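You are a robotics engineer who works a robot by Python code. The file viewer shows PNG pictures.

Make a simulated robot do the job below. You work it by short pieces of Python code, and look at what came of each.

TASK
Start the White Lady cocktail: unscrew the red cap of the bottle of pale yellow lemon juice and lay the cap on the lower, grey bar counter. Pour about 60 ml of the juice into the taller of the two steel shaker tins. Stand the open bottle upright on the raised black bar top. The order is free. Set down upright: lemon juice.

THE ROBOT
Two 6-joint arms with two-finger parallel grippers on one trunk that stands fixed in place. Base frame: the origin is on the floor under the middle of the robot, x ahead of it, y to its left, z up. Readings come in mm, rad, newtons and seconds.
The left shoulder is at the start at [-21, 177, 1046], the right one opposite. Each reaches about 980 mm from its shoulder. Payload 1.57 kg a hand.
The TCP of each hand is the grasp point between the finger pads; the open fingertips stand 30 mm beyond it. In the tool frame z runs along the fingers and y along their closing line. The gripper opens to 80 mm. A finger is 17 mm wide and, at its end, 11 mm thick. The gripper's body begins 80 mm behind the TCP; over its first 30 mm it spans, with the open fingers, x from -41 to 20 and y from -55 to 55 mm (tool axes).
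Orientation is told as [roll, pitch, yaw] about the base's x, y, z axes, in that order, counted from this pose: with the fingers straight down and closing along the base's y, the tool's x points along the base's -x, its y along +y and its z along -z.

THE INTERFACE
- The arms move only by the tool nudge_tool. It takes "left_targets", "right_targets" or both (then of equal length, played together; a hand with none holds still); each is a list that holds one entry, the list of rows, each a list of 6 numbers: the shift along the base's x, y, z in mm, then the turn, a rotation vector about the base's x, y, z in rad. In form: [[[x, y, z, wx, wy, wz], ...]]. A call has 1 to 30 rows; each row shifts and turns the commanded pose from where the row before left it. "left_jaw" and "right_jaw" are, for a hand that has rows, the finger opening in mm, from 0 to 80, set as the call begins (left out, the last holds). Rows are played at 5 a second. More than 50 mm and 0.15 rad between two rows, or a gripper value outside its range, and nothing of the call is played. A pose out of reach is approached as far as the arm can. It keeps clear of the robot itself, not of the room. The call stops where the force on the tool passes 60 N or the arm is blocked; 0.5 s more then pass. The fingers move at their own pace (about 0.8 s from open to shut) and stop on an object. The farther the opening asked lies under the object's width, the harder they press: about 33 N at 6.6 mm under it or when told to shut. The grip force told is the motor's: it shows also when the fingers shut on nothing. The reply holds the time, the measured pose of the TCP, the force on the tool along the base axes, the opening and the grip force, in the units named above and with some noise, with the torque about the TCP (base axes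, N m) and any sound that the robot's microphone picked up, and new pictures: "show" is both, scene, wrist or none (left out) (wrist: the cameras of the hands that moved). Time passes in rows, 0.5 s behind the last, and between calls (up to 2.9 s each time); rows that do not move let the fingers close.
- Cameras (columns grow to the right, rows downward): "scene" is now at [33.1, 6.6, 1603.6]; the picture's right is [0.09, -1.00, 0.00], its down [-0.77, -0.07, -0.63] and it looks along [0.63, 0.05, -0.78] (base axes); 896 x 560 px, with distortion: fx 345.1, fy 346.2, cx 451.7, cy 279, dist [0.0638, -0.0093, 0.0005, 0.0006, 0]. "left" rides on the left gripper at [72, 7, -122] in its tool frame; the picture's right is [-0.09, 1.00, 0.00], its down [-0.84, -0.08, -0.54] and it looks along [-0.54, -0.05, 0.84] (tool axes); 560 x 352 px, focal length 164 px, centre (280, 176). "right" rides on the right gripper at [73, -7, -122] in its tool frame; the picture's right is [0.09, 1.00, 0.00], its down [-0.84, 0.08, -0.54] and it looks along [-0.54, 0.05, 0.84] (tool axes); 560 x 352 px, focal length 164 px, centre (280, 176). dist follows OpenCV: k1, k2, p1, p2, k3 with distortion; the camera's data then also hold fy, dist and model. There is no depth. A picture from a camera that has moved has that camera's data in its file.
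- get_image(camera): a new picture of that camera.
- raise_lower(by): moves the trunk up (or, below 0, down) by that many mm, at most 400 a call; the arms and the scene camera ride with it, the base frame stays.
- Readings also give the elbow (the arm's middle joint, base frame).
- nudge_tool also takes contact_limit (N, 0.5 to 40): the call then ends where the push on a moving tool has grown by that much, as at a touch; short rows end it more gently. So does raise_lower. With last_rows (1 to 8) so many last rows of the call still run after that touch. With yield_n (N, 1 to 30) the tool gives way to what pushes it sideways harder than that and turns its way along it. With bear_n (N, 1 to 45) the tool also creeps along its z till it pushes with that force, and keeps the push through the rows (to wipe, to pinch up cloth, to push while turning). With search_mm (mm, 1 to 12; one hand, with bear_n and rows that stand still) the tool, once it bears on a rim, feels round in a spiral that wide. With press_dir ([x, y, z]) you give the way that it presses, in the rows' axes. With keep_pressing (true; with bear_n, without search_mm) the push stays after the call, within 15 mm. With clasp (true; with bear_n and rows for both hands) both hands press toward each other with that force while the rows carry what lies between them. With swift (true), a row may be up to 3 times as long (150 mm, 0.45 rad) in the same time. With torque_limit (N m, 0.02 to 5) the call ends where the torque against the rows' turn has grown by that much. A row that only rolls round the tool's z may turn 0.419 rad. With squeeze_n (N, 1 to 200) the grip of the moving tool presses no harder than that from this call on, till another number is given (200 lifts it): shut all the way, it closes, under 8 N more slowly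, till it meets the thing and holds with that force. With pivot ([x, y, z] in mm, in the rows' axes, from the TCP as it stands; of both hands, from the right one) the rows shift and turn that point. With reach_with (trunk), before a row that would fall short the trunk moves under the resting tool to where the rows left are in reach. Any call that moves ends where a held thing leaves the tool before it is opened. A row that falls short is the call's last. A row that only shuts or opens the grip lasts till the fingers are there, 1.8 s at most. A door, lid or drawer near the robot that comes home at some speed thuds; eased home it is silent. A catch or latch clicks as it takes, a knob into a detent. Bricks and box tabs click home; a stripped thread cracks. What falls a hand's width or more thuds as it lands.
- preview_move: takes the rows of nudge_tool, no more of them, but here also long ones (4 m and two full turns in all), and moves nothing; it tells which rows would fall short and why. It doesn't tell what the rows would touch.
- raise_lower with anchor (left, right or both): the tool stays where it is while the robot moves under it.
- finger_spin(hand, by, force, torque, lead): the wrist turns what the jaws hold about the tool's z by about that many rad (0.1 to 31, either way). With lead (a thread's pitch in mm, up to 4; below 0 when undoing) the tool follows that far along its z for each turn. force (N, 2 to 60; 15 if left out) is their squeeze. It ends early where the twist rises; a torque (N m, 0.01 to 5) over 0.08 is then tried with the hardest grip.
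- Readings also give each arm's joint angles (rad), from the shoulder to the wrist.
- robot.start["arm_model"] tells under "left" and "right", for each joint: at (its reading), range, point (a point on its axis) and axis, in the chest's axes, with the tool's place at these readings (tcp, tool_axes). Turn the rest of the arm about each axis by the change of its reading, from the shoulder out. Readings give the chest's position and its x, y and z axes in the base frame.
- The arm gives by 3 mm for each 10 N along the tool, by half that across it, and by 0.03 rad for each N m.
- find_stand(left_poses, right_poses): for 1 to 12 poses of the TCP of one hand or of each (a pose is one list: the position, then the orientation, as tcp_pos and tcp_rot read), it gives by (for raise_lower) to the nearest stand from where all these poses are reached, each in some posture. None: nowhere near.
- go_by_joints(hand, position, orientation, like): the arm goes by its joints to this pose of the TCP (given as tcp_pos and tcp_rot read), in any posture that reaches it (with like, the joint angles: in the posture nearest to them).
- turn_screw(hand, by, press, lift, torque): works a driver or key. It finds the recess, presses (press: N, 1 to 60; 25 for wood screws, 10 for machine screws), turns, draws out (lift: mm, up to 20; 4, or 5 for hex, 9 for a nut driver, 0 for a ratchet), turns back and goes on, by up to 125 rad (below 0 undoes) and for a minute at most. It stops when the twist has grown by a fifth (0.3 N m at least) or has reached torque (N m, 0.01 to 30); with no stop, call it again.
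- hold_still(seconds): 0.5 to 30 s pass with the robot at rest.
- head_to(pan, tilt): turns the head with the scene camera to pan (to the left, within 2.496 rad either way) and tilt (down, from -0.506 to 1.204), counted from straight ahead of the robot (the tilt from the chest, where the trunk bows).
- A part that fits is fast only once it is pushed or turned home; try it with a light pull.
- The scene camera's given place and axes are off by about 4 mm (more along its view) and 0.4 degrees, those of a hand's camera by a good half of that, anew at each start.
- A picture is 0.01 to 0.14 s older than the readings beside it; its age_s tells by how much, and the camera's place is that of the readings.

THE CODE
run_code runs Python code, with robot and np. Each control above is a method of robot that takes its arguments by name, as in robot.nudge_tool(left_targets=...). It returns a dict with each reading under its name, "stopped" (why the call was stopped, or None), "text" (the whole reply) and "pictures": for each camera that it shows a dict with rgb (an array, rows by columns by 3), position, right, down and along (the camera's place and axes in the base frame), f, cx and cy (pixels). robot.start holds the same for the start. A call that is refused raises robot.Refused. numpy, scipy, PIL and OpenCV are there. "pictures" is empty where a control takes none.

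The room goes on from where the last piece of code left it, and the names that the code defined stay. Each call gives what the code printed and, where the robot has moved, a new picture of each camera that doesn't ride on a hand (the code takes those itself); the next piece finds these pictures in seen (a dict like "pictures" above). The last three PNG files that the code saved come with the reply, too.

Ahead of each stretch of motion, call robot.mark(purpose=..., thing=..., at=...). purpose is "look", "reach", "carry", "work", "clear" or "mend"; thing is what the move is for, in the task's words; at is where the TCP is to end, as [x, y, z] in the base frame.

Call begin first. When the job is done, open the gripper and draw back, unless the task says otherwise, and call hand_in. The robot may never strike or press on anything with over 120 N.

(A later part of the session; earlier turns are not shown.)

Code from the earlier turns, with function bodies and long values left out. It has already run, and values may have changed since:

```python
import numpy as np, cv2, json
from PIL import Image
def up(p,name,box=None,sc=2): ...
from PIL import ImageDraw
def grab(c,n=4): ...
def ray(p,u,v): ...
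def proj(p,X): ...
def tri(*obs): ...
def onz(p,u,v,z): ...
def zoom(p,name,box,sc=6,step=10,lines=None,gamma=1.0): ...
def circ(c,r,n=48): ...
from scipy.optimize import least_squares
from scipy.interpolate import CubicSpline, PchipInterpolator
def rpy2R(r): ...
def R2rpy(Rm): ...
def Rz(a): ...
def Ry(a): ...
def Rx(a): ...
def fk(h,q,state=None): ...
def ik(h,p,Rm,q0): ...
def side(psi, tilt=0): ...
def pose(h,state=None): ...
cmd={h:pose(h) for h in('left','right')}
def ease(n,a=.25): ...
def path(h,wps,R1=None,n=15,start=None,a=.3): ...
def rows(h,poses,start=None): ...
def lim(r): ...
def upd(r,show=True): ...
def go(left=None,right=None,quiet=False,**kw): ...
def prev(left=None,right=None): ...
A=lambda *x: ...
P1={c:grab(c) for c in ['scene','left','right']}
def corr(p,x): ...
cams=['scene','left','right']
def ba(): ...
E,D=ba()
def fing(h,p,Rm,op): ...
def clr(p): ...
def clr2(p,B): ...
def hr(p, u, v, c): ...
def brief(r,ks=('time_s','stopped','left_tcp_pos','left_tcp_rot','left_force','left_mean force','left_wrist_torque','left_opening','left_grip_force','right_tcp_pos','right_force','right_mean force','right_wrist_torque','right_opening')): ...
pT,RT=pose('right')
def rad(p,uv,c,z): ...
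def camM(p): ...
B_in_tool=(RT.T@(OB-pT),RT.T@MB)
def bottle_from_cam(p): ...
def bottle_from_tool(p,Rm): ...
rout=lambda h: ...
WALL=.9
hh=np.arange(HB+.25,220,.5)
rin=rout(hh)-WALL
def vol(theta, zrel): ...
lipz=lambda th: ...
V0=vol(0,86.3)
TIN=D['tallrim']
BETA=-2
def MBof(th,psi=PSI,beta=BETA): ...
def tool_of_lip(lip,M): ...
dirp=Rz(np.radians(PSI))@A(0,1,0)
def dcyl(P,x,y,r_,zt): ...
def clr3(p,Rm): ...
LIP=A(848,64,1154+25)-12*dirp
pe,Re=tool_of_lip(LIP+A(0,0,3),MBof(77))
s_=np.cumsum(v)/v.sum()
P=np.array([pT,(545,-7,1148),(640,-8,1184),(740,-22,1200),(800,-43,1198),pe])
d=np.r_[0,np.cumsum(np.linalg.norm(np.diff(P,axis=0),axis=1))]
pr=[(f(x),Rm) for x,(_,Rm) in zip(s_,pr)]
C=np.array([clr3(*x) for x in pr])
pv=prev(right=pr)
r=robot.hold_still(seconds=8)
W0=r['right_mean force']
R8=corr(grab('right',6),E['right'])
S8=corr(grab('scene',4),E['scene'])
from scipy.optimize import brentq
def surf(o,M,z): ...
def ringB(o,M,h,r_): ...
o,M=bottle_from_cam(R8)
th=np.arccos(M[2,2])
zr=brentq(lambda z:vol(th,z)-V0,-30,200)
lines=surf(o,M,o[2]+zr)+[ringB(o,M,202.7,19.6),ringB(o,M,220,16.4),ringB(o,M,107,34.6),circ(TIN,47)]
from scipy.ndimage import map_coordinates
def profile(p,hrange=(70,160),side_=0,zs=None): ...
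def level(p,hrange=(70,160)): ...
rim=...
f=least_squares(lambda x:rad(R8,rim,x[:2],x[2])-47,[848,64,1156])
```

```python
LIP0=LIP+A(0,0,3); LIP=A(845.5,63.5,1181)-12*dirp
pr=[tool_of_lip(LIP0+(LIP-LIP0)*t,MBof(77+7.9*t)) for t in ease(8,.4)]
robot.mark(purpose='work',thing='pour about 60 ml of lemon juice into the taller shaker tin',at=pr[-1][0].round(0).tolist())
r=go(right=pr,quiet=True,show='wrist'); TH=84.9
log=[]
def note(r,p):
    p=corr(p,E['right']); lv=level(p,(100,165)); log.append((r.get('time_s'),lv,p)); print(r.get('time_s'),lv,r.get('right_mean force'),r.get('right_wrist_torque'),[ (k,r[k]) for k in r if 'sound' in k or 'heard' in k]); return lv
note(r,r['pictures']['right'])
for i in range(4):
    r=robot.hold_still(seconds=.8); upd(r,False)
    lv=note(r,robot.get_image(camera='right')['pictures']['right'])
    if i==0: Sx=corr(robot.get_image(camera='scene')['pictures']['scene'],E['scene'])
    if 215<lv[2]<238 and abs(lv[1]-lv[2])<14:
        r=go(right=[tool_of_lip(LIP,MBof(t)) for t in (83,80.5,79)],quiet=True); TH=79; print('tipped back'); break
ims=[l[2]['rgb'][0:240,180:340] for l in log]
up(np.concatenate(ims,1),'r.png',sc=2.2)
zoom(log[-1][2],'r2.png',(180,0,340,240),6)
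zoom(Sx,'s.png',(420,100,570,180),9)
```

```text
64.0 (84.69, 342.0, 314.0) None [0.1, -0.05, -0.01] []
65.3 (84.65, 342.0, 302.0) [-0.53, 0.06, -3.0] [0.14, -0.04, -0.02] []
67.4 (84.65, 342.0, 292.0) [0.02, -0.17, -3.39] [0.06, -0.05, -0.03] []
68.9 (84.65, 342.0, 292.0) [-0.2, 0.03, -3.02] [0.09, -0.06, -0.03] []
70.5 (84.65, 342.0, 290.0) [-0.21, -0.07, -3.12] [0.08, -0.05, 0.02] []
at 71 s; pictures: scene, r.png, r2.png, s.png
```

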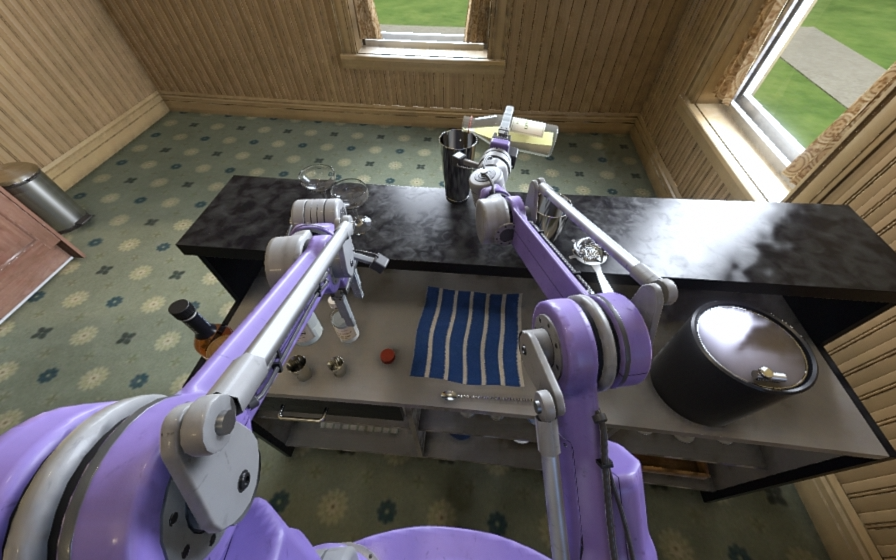

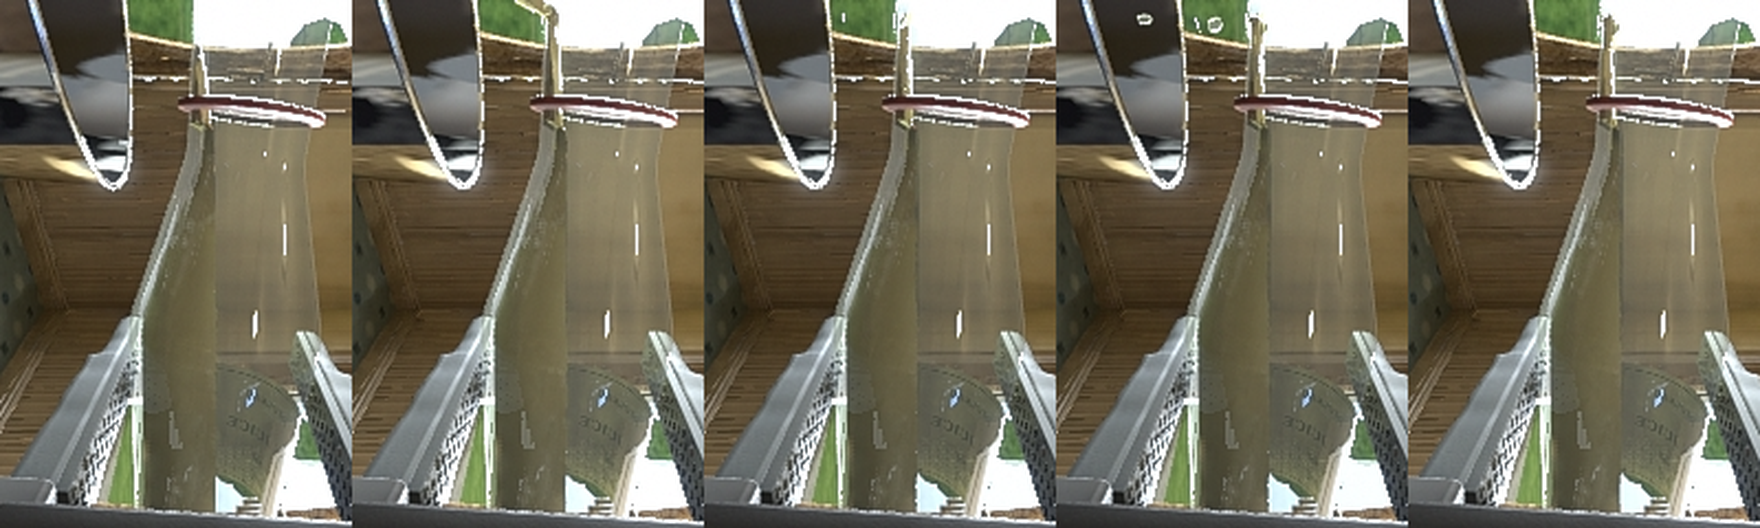

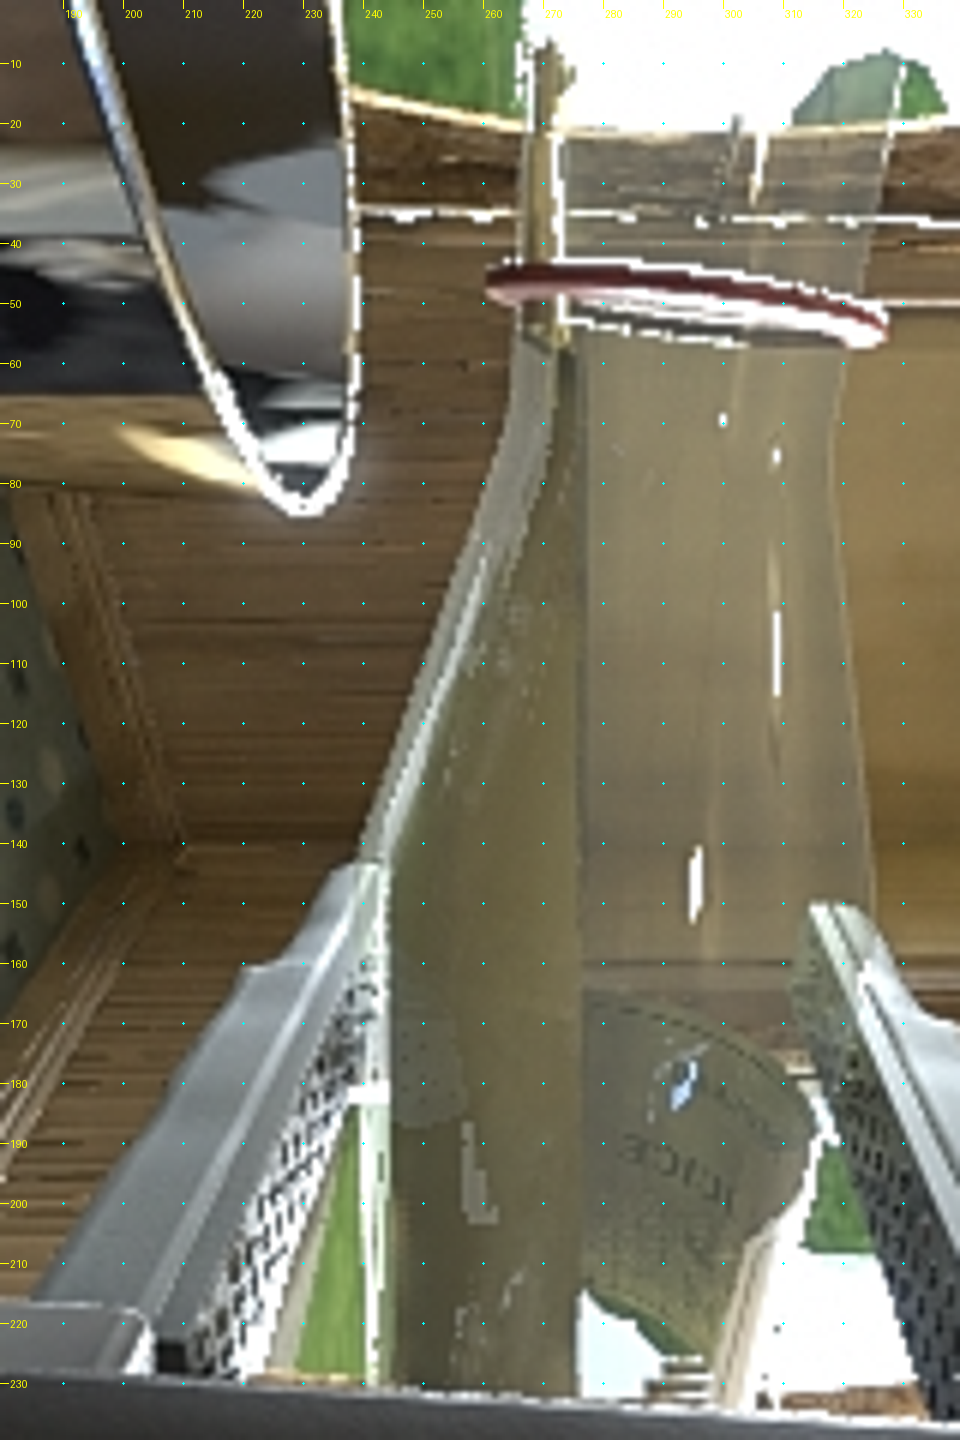

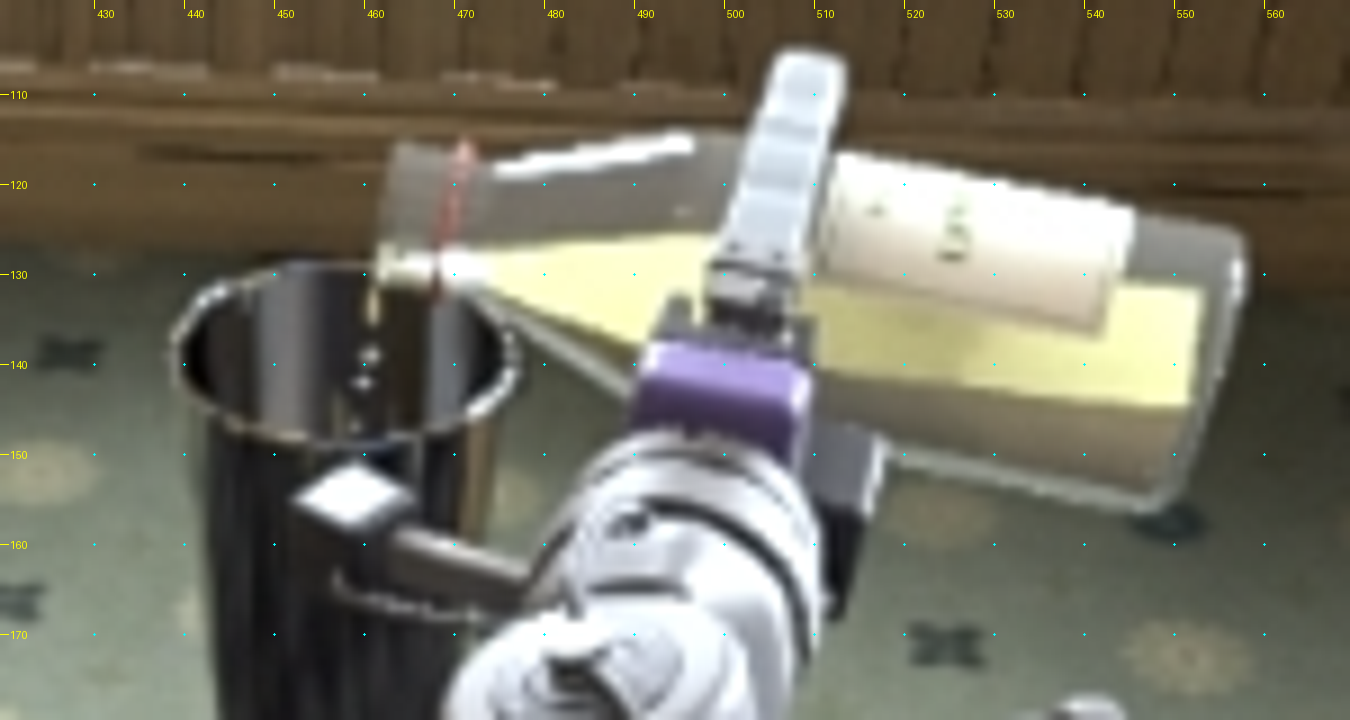

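```python
def level2(p,hrange=(112,165)):
    Vs,c,th=profile(p,hrange,0); y=c[:,2]-(c[:,0]+c[:,1])/2*0.6
    g=np.convolve(np.gradient(c[:,2]),np.hanning(9)/4,'same'); g[:5]=0; g[-5:]=0
    i=np.argmax(g); w=np.maximum(g[i-4:i+5],0); 
    return round(float(th),2),round(float((Vs[i-4:i+5]*w).sum()/w.sum()),1),round(float(g[i]),2)
pn=corr(robot.get_image(camera='right')['pictures']['right'],E['right'])
for t,_,p in log+[(None,None,pn)]:
    print(t,[level2(p,h) for h in[(112,165),(165,190),(72,105),(45,62)]],vol(np.radians(84.65),lipz(np.radians(84.65))))
Vs,c,th=profile(pn,(112,165),0); print(np.c_[Vs,c][50:85:2].round(0))
o,M=bottle_from_cam(pn); th=np.arccos(M[2,2]); print('cam z',pn['position'][2],'lip',o[2]+lipz(th),'surf',o[2]+brentq(lambda z:vol(th,z)-280,-30,200))
zoom(pn,'r2.png',(180,0,340,240),5)
```

```text
64.0 [(84.69, 292.3, 0.78), (84.69, 299.6, 2.47), (84.69, 303.8, 0.62), (84.69, 307.4, 23.83)] 251.93088284981607
65.3 [(84.65, 282.8, 0.86), (84.65, 301.8, 2.87), (84.65, 293.2, 1.4), (84.65, 293.9, 22.4)] 251.93088284981607
67.4 [(84.65, 305.8, 1.03), (84.65, 301.9, 3.05), (84.65, 282.4, 1.0), (84.65, 282.6, 14.61)] 251.93088284981607
68.9 [(84.65, 305.4, 0.93), (84.65, 302.1, 3.25), (84.65, 284.0, 0.75), (84.65, 282.6, 14.29)] 251.93088284981607
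70.5 [(84.65, 305.1, 1.17), (84.65, 302.1, 3.64), (84.65, 291.7, 0.66), (84.65, 280.8, 16.96)] 251.93088284981607
None [(84.65, 304.1, 1.06), (84.65, 302.2, 3.75), (84.65, 282.4, 0.59), (84.65, 280.7, 18.37)] 251.93088284981607
[[250. 111. 103.  73.]
 [254. 111. 103.  73.]
 [258. 112. 104.  74.]
 [262. 112. 104.  74.]
 [266. 112. 105.  75.]
 [270. 113. 106.  76.]
 [274. 114. 107.  78.]
 [278. 114. 108.  80.]
 [282. 114. 107.  81.]
 [286. 109. 104.  79.]
 [290. 105. 100.  77.]
 [294. 102.  98.  77.]
 [298. 101.  97.  77.]
 [302. 102.  97.  78.]
 [306. 104. 100.  81.]
 [310. 106. 101.  83.]
 [314. 106. 101.  83.]
 [318. 106. 101.  82.]]
cam z 1185.5066102780565 lip 1183.9208834919395 surf 1186.2760005368982
at 73 s; pictures: r2.png
```

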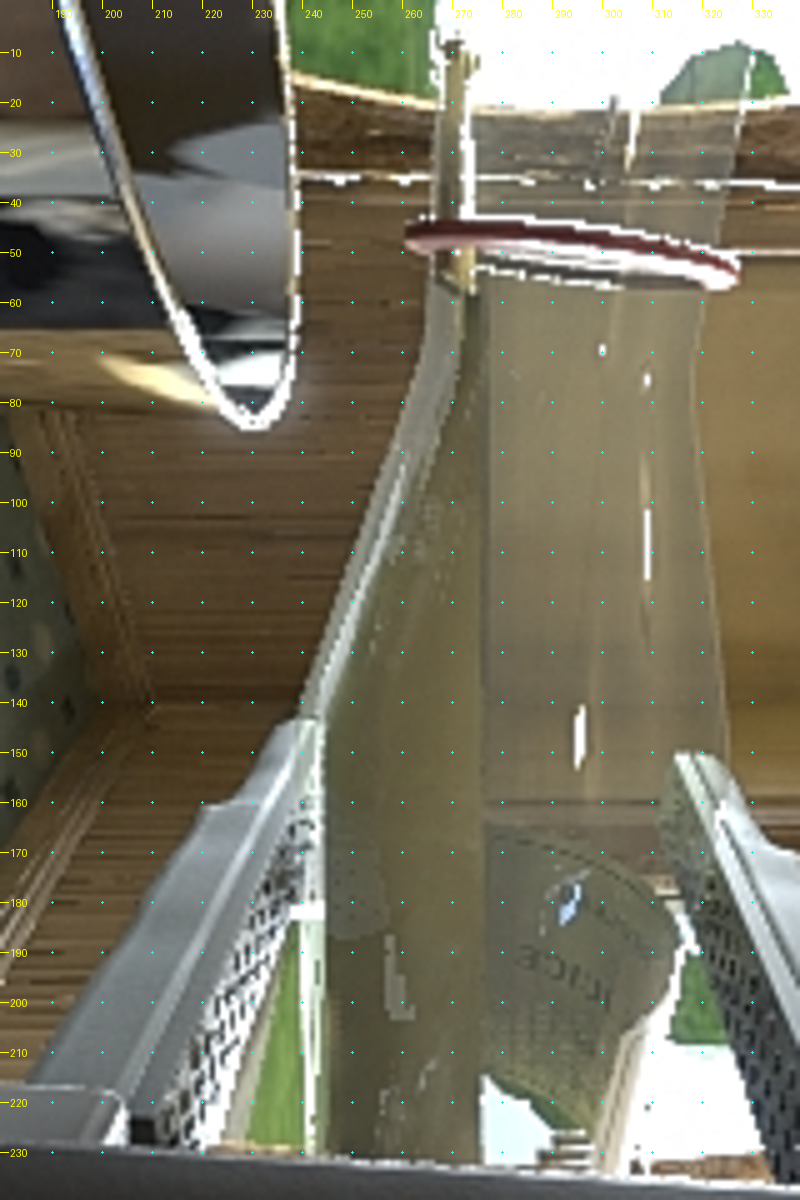

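```python
def strip(ps,name,u0=258,u1=292,v0=0,v1=235,sx=8,sy=4):
    ims=[]
    for p in ps:
        a=p['rgb'][v0:v1,u0:u1].astype(float); a=np.clip((a-A(108,100,78))*3.5+128,0,255).astype(np.uint8)
        im=Image.fromarray(a).resize(((u1-u0)*sx,(v1-v0)*sy),Image.NEAREST); d=ImageDraw.Draw(im)
        for u in range(260,u1,5): d.line([(u-u0+.5)*sx,0,(u-u0+.5)*sx,10],fill='red'); d.text(((u-u0)*sx,12),str(u),fill='red')
        ims.append(np.array(im))
    Image.fromarray(np.concatenate(ims,1)).save(name)
strip([l[2] for l in log]+[pn],'r.png')
for p in [l[2] for l in log]+[pn]:
    print(p['rgb'][219:228,271:280].astype(float).mean((0,2)).round(0), p['rgb'][192:210,271:280,2].astype(float).mean(0).round(0),p['rgb'][65:85,271:282].astype(float).mean((0,2)).round(0))
```

```text
[ 95.  94.  97.  99.  99.  95.  97. 253. 241.] [72. 73. 72. 70. 71. 73. 77. 80. 82.] [101.  80.  80.  84.  84.  80. 102. 113. 112. 113. 114.]
[ 96.  97.  98.  99.  95.  95. 242. 250. 248.] [75. 76. 75. 75. 76. 76. 87. 83. 86.] [101.  84.  84.  87.  89.  86. 100. 118. 117. 118. 119.]
[ 89.  91.  92.  90.  84. 176. 249. 240. 241.] [70. 70. 70. 69. 70. 76. 78. 79. 80.] [ 94.  76.  76.  79.  81.  87.  96. 110. 108. 109. 110.]
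[ 89.  89.  91.  88.  83. 172. 249. 239. 240.] [70. 70. 69. 68. 69. 74. 76. 77. 79.] [ 91.  77.  77.  80.  81.  84.  92. 109. 107. 108. 109.]
[ 95.  98.  98.  95.  89. 196. 253. 249. 249.] [76. 76. 75. 74. 75. 78. 83. 84. 85.] [100.  83.  84.  86.  86.  94.  93. 118. 116. 117. 118.]
[ 94.  96.  97.  95.  91. 211. 251. 248. 249.] [74. 74. 74. 73. 75. 78. 81. 82. 83.] [ 98.  81.  81.  84.  85.  92.  95. 116. 113. 115. 116.]
at 73 s; pictures: r.png
```

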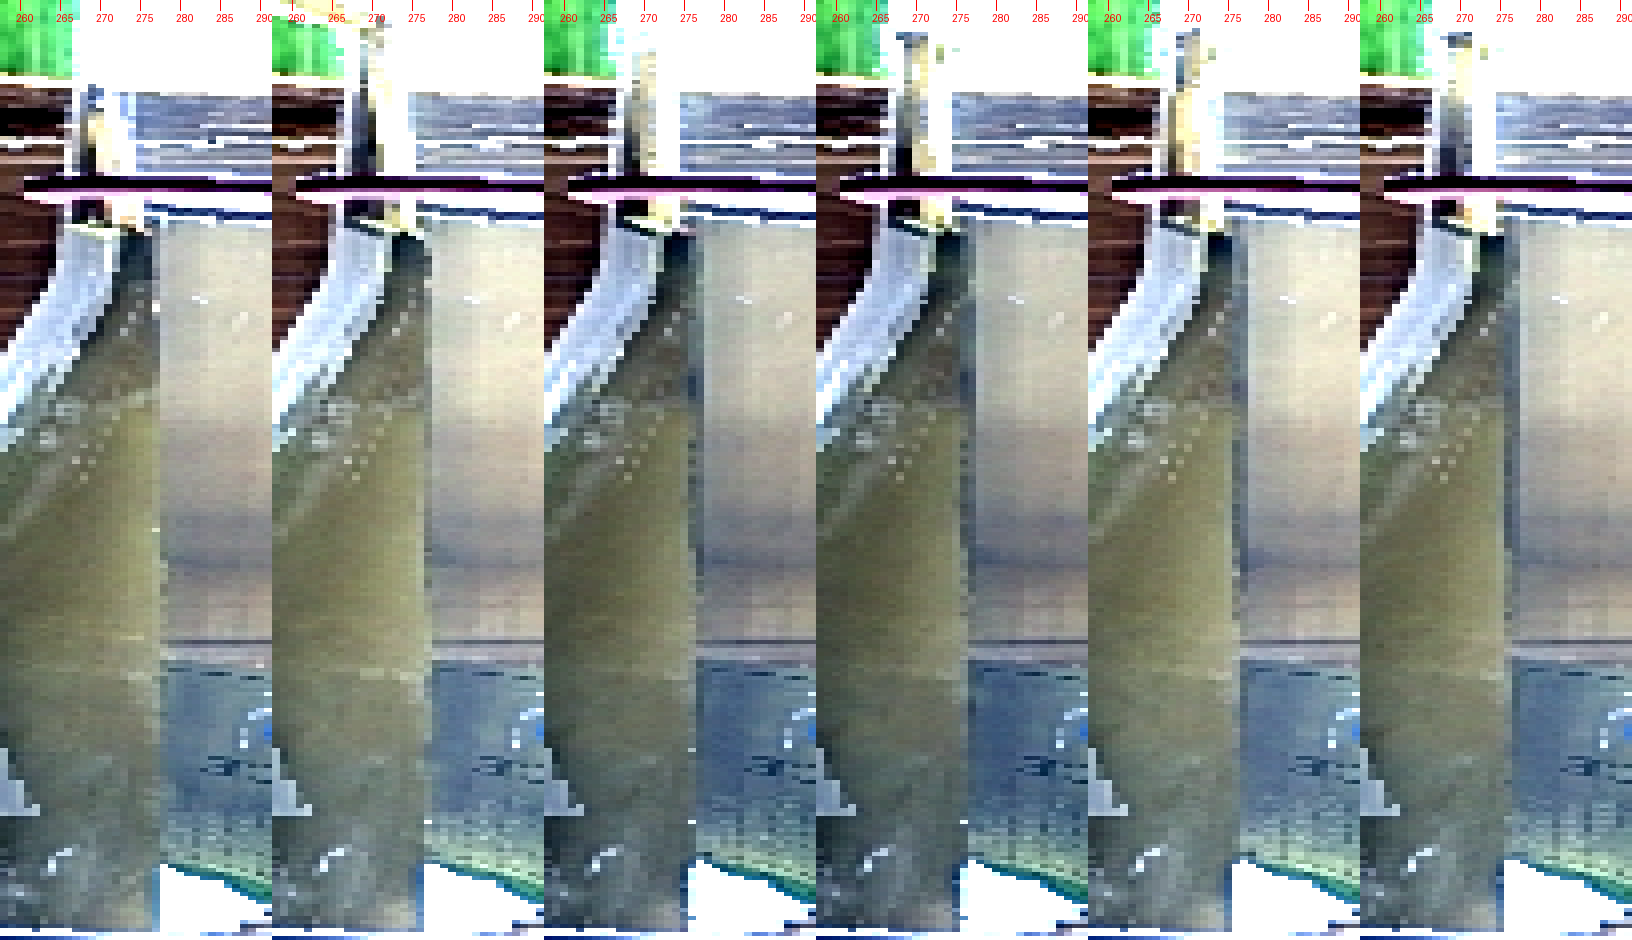

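```python
pr=[tool_of_lip(LIP,MBof(TH+1.65*t)) for t in (.25,.7,1)]; TH+=1.65
r=go(right=pr,quiet=True,show='wrist')
log2=[]
def note2(r,p):
    p=corr(p,E['right']); log2.append(p)
    print(r.get('time_s'),level(p,(112,165)),level2(p,(45,62)),level2(p,(72,105)),r.get('right_mean force'))
note2(r,r['pictures']['right'])
for i in range(4):
    r=robot.hold_still(seconds=.8); upd(r,False)
    note2(r,robot.get_image(camera='right')['pictures']['right'])
    if i==0: Sx=corr(robot.get_image(camera='scene')['pictures']['scene'],E['scene'])
up(np.concatenate([p['rgb'][0:240,180:340] for p in log2],1),'r.png',sc=2.2)
strip(log2,'r2.png')
zoom(Sx,'s.png',(420,100,570,180),9)
```

```text
73.7 (86.63, 258.0, 292.0) (86.63, 271.9, 22.55) (86.63, 271.7, 3.59) None
75.0 (86.61, 246.0, 284.0) (86.61, 257.5, 17.49) (86.61, 251.6, 2.46) [0.23, -0.35, -2.72]
77.1 (86.61, 238.0, 250.0) (86.61, 243.9, 18.64) (86.61, 239.9, 6.91) [-0.09, -0.31, -2.44]
78.7 (86.61, 236.0, 250.0) (86.61, 243.5, 15.64) (86.61, 237.0, 13.99) [-0.14, -0.14, -2.57]
80.3 (86.62, 230.0, 246.0) (86.62, 232.7, 20.36) (86.62, 230.4, 11.31) [-0.39, 0.0, -2.74]
at 81 s; pictures: scene, r.png, r2.png, s.png
```

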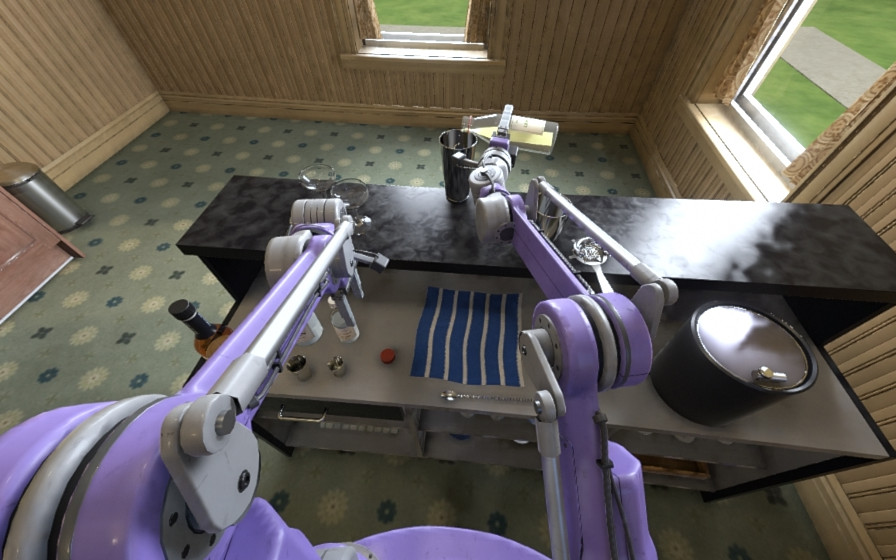

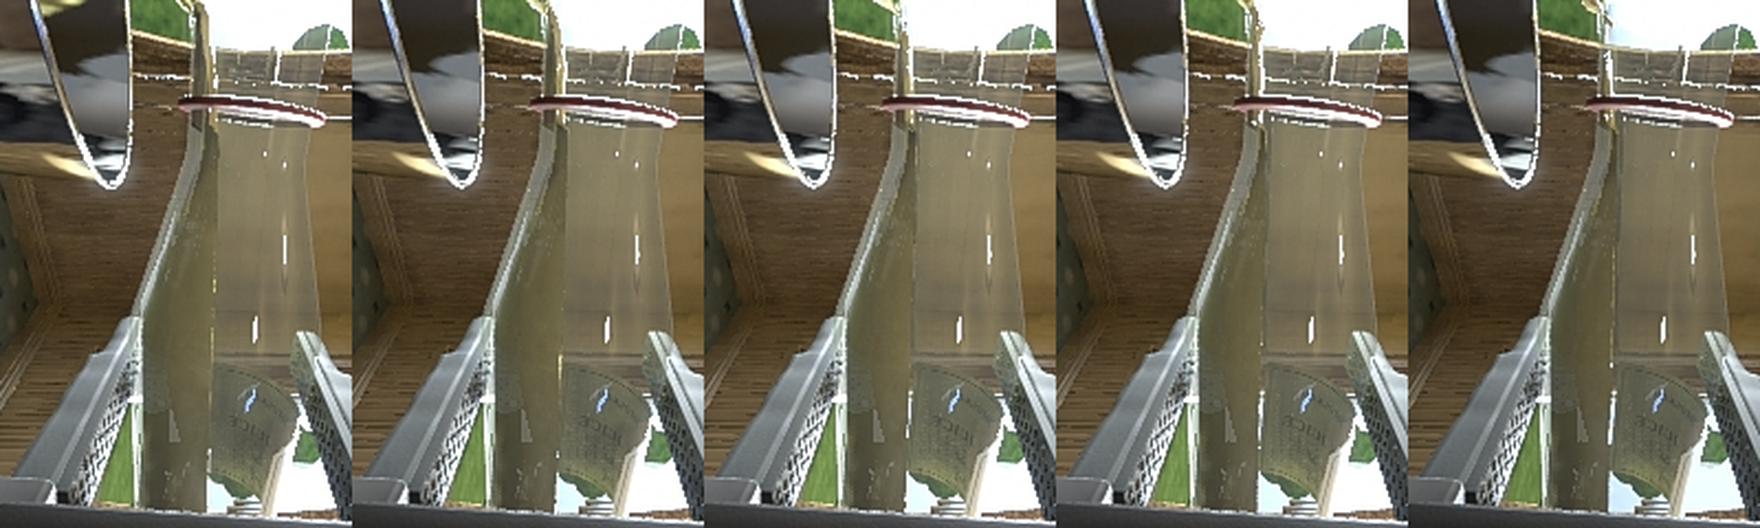

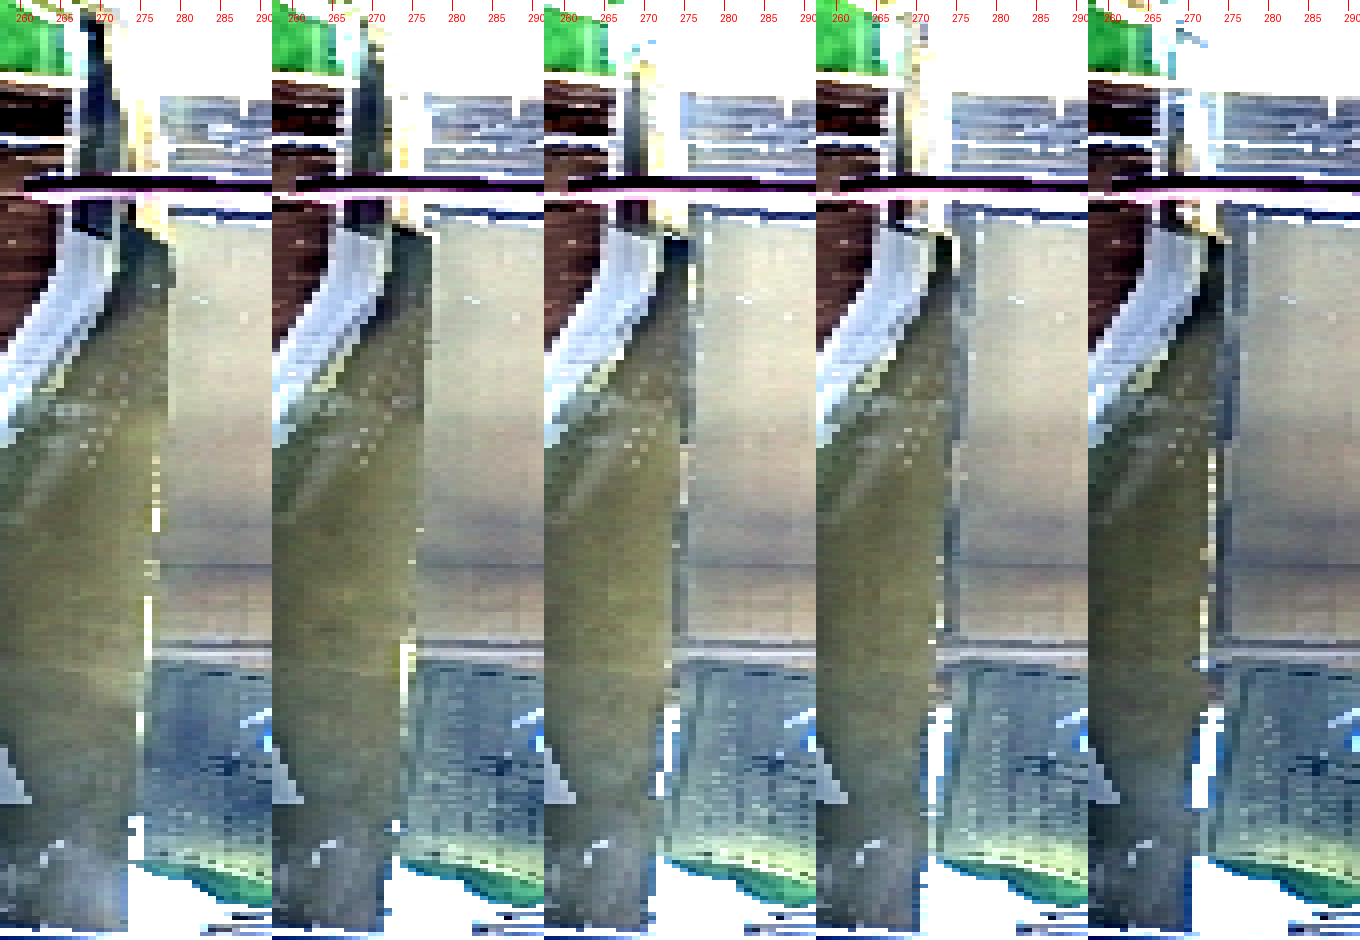

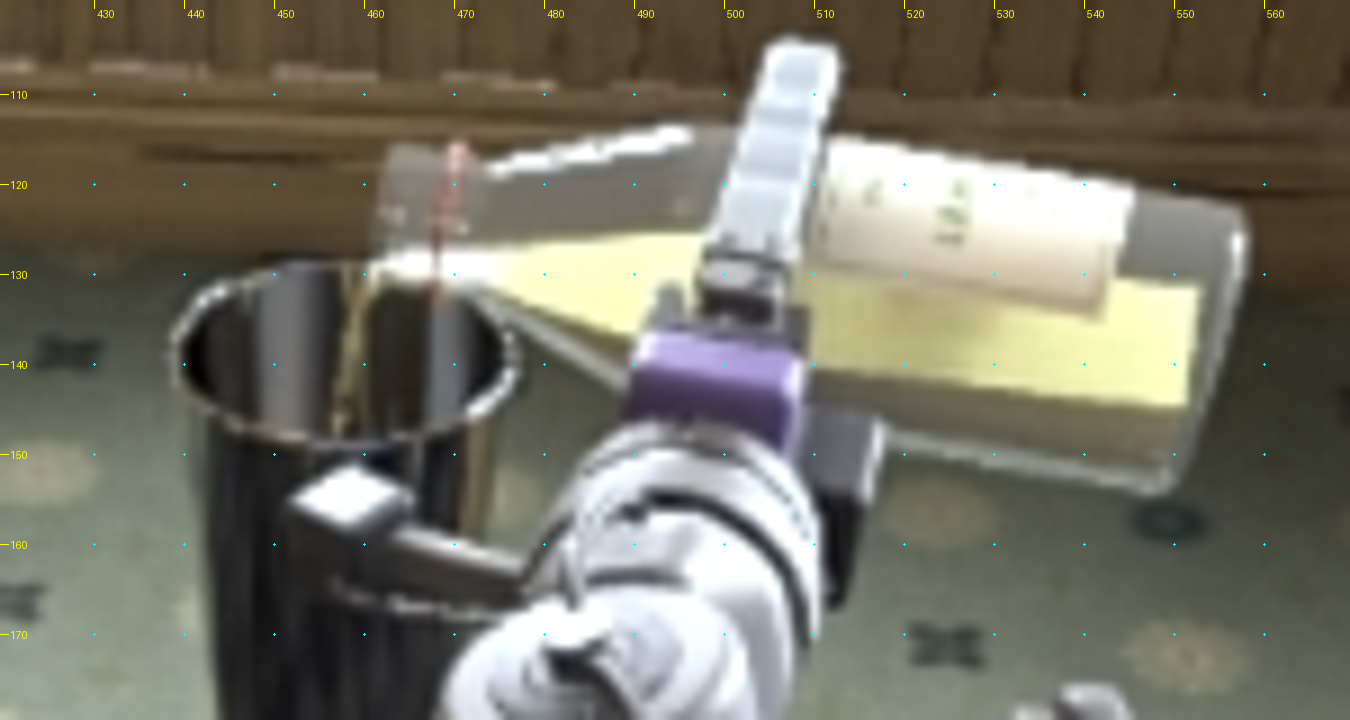

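```python
pr=[tool_of_lip(LIP+(LIP0-LIP)*t,MBof(TH+(77-TH)*t)) for t in ease(5,.3)]
r=go(right=pr,quiet=True); TH=77
r=robot.hold_still(seconds=8); upd(r,False); W1=r['right_mean force']; print(W0,W1,'ml by weight',(W1[2]-W0[2])/9.81/1.03*1000)
R9=corr(grab('right',6),E['right'])
for hr_ in[(75,100),(100,130),(130,160)]: print(hr_,level(R8,hr_),level(R9,hr_))
up(np.concatenate([p['rgb'][0:240,180:340] for p in (R8,R9)],1),'r.png',sc=4)
```

```text
[0.06, -0.04, -3.2] [0.0, 0.09, -2.53] ml by weight 66.30840335302796
(75, 100) (76.97, 298.0, 290.0) (77.17, 234.0, 236.0)
(100, 130) (76.97, 302.0, 298.0) (77.17, 238.0, 234.0)
(130, 160) (76.97, 302.0, 300.0) (77.17, 238.0, 236.0)
at 94 s; pictures: scene, r.png
```

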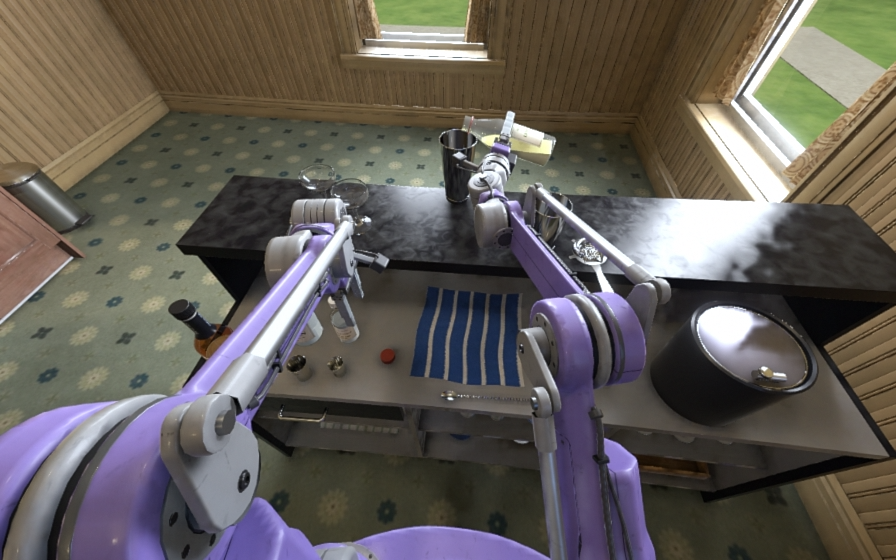

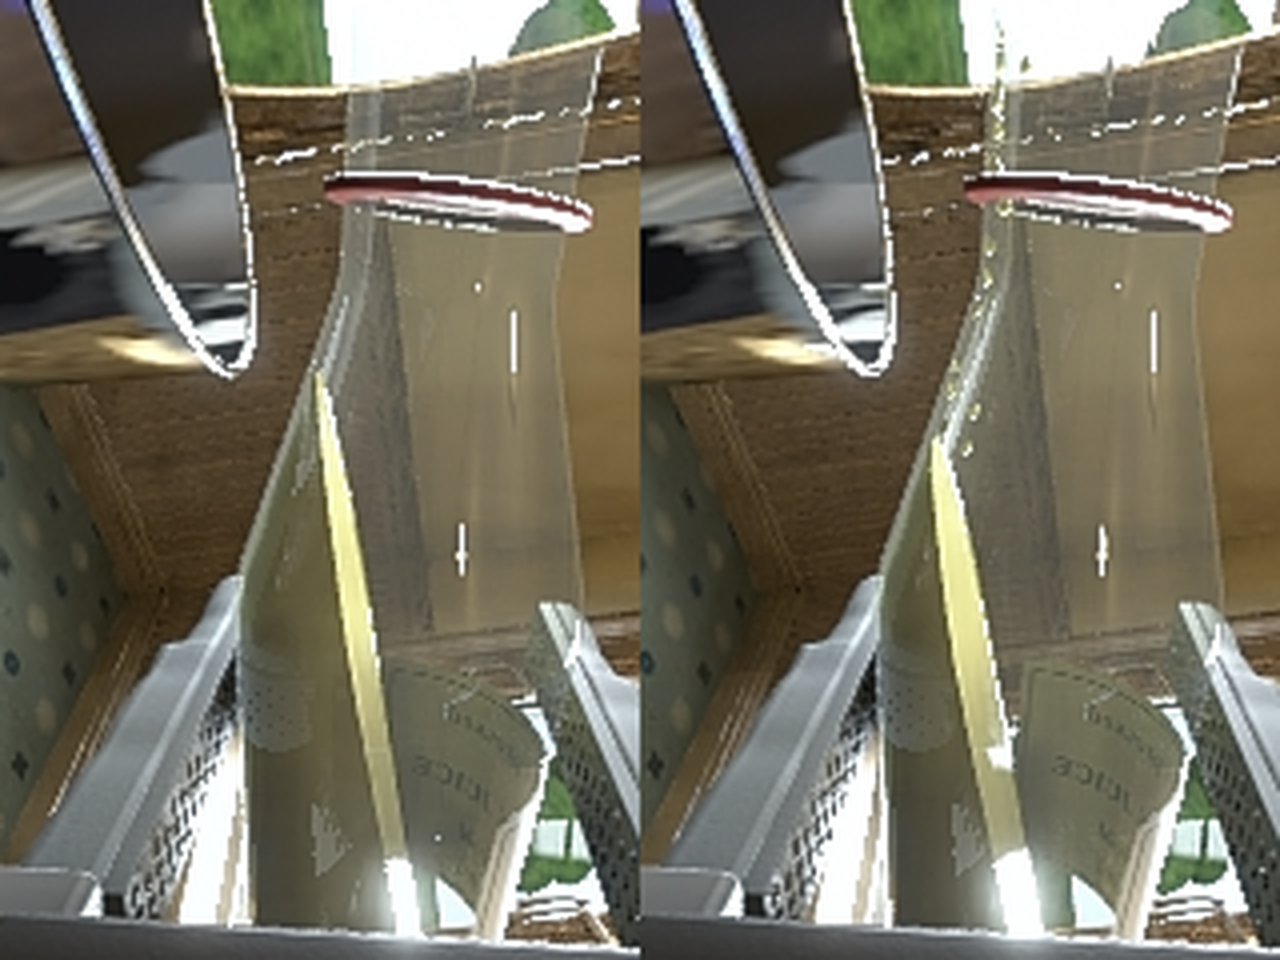

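```python
p0=cmd['right'][0]
P=np.array([p0,(800,-43,1198),(742,-22,1198),(697,-3,1170),(685,2,1113)]); d=np.r_[0,np.cumsum(np.linalg.norm(np.diff(P,axis=0),axis=1))]
f=PchipInterpolator(d/d[-1],P); N=26
t=(np.arange(N)+.5)/N; v=np.sin(np.pi/2*np.clip(t/.6,0,1))**1.2*np.sin(np.pi/2*np.clip((1-t)/.3,0,1)); s_=np.cumsum(v)/v.sum()
u=np.r_[1-ease(19,.4),np.zeros(7)]
pr=[(f(x),MBof(77*t,-10+2*t,BETA*t)@B_in_tool[1].T) for x,t in zip(s_,u)]
C=np.array([clr3(*x) for x in pr]); print(C[:,0].round(0),C[:,1].round(0),C[-1])
pv=prev(right=pr)
if 'every row' in pv['text'] and C[:,1].min()>30 and C[5:,0].min()>20 and C[:,0].min()>12:
    robot.mark(purpose='carry',thing='open bottle of lemon juice, to the raised black bar top',at=[685,2,1100])
    r=go(right=pr)
    Ra=corr(grab('right'),E['right']); o,M=bottle_from_cam(Ra); print(o,M[:,2])
    zoom(Ra,'r.png',(190,0,370,240),5,lines=[ringB(o,M,86,33.6),ringB(o,M,86-60/3.484,33.6),ringB(o,M,202.7,19.6)])
```

```text
[14. 16. 19. 24. 29. 30. 27. 26. 26. 27. 28. 29. 32. 38. 45. 52. 58. 64. 68. 71. 74. 76. 77. 77. 77. 77.] [60. 62. 65. 69. 65. 61. 56. 51. 47. 43. 42. 43. 46. 52. 58. 65. 71. 76. 77. 72. 68. 65. 64. 64. 64. 64.] [ 77.338  63.538 210.759  13.705]
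R (np.float64(14.4), np.float64(0.1))
every row is in reach
time_s: 99.6
left_tcp_pos: [430.2, 250.3, 1019.5]
left_tcp_rot: [-0.003, -0.002, 1.606]
left_force: [-0.3, 0.3, 0.4]
left_wrist_torque: [0.02, 0.04, -0.01]
left_opening: 61.1
left_grip_force: 0.1
left_joint angles: [0.168, 0.131, 0.0, 1.939, 0.01, 1.496, 1.438]
left_elbow: [47.3, 181.8, 1380.2]
right_tcp_pos: [685.0, 1.6, 1114.0]
right_tcp_rot: [1.388, 1.555, -1.93]
right_force: [0.6, 0.1, -2.5]
right_wrist_torque: [-0.02, 0.02, -0.03]
right_opening: 66.3
right_grip_force: 33.1
right_joint angles: [-0.422, 0.541, 0.0, 2.217, -1.693, 0.602, -1.473]
right_elbow: [160.4, -102.7, 1328.1]
right joints allow a turn about the tool's z of: [4.363, -1.396]
trunk travel left (down, up): [-325.0, 3.0]
chest position: [-50.0, 0.1, 1047.5]
chest axes: [[0.9973, 0.0, -0.073], [0.0, 1.0, 0.0], [0.073, 0.0, 0.9973]]
head pan, tilt: [0.086, 0.89]
right err [ 0.  -0.4  1. ] [-0.003  0.003 -0.   ]
[683.679   0.739 991.984] [0.002 0.003 1.   ]
at 100 s; pictures: scene, r.png
```

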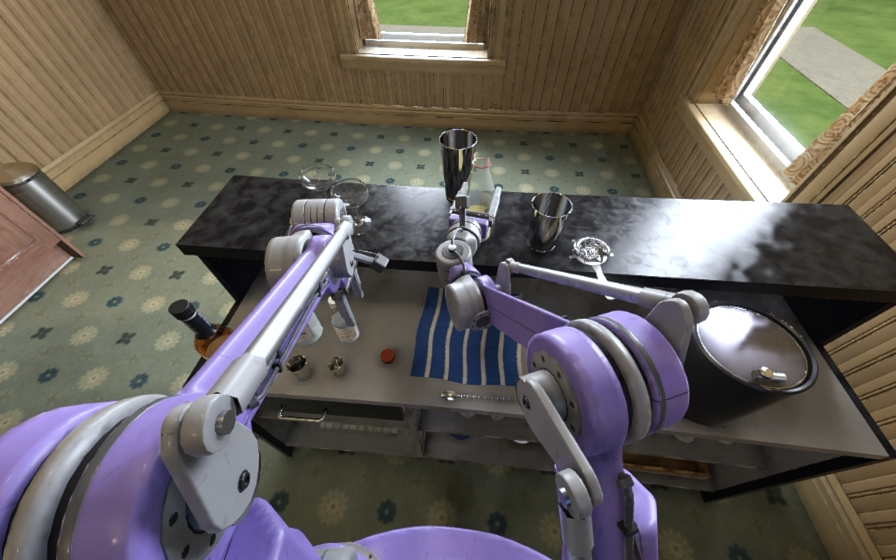

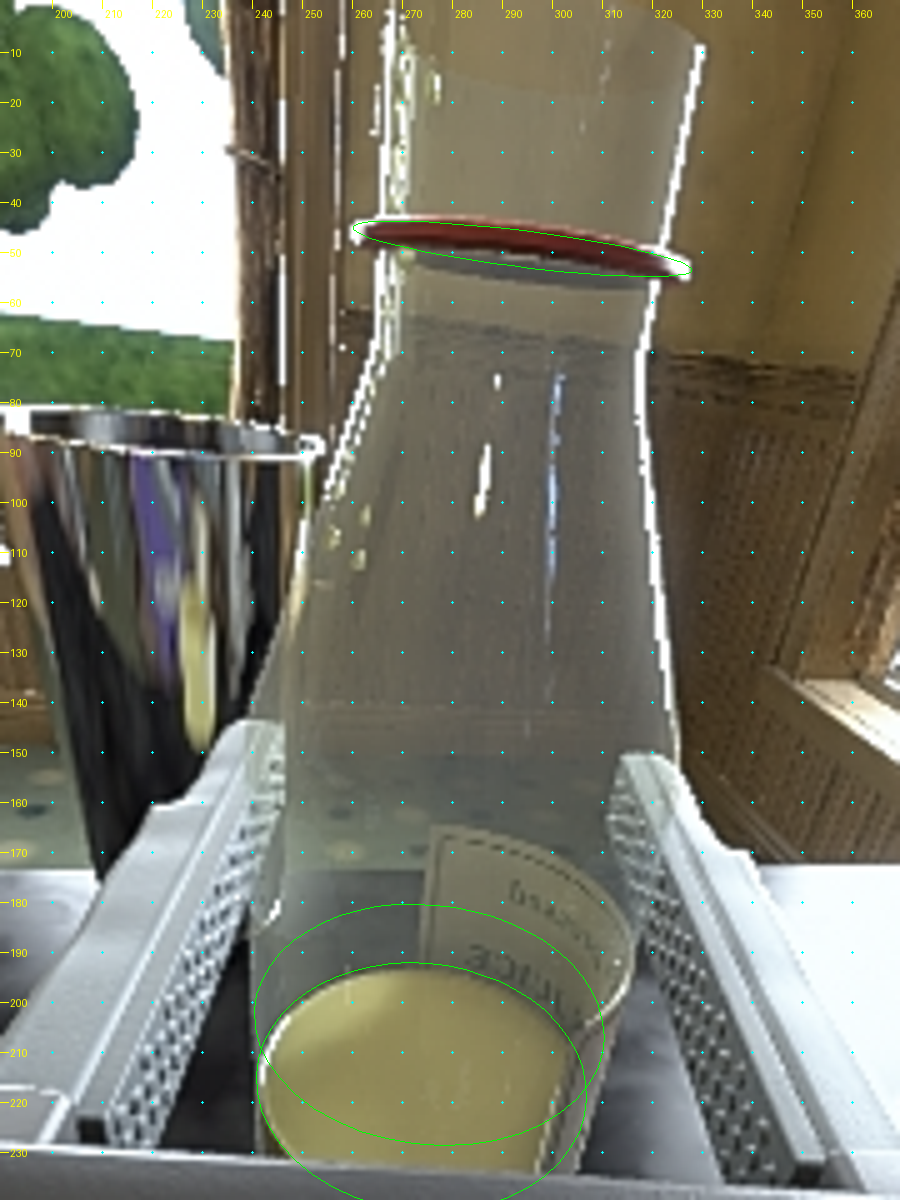

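```python
p,B=cmd['right']
dz=np.cumsum([4,4,2,2,2,2,2,2,2])
r=go(right=[(p-A(0,0,d),B) for d in dz],contact_limit=4,quiet=True); brief(r)
r=robot.hold_still(seconds=.6); upd(r,False); print(r['right_mean force'],r['right_tcp_pos'])
```

```text
time_s 101.6
stopped stopped in row 8 (right hand): the force on the tool changed by as much as was asked; the commanded pose now lies on the row's line, as far along as the tool got
left_tcp_pos [429.9, 250.3, 1019.4]
left_tcp_rot [-0.003, -0.002, 1.606]
left_force [-0.4, -0.1, 0.0]
left_wrist_torque [0.01, 0.01, 0.01]
left_opening 61.1
left_grip_force 0.0
right_tcp_pos [685.5, 1.9, 1098.5]
right_force [0.9, -0.2, 0.0]
right_wrist_torque [-0.02, -0.13, 0.0]
right_opening 66.3
[0.11, -0.16, 0.03] [685.6, 1.9, 1098.6]
at 102 s; pictures: scene
```

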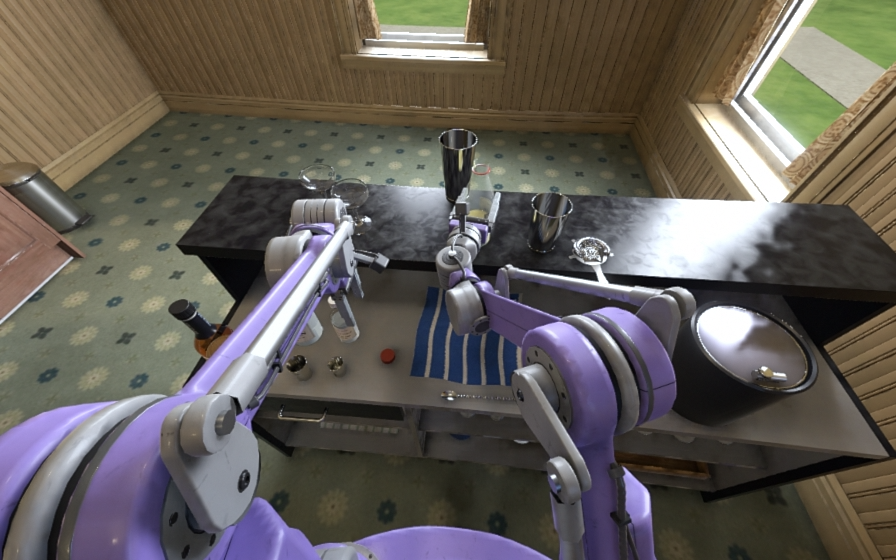

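```python
cmd['right']=pose('right'); p,B=cmd['right']; dz_=B[:,2].copy(); dz_[2]=0
end=p-dz_*170
robot.mark(purpose='clear',thing='open bottle of lemon juice',at=end.round(0).tolist())
r=go(right=[(p,B)]*4+path('right',[end],B,9,a=.4),right_jaw=80,quiet=True); brief(r)
PF={c:corr(grab(c),E[c]) for c in cams}
zoom(PF['right'],'r.png',(150,0,430,240),5)
a=np.concatenate([P1['scene']['rgb'][110:290,400:630],PF['scene']['rgb'][110:290,400:630]],1); up(a,'s.png',sc=3.6)
up(PF['left'],'l.png',sc=2)
```

```text
time_s 105.7
stopped None
left_tcp_pos [430.1, 250.3, 1019.6]
left_tcp_rot [-0.003, -0.002, 1.606]
left_force [0.1, 0.0, -0.2]
left_wrist_torque [0.0, -0.01, -0.04]
left_opening 61.1
left_grip_force 0.0
right_tcp_pos [517.0, 31.7, 1098.6]
right_force [-0.3, 0.6, 0.6]
right_wrist_torque [0.01, 0.02, 0.02]
right_opening 80.0
at 106 s; pictures: scene, r.png, s.png, l.png
```

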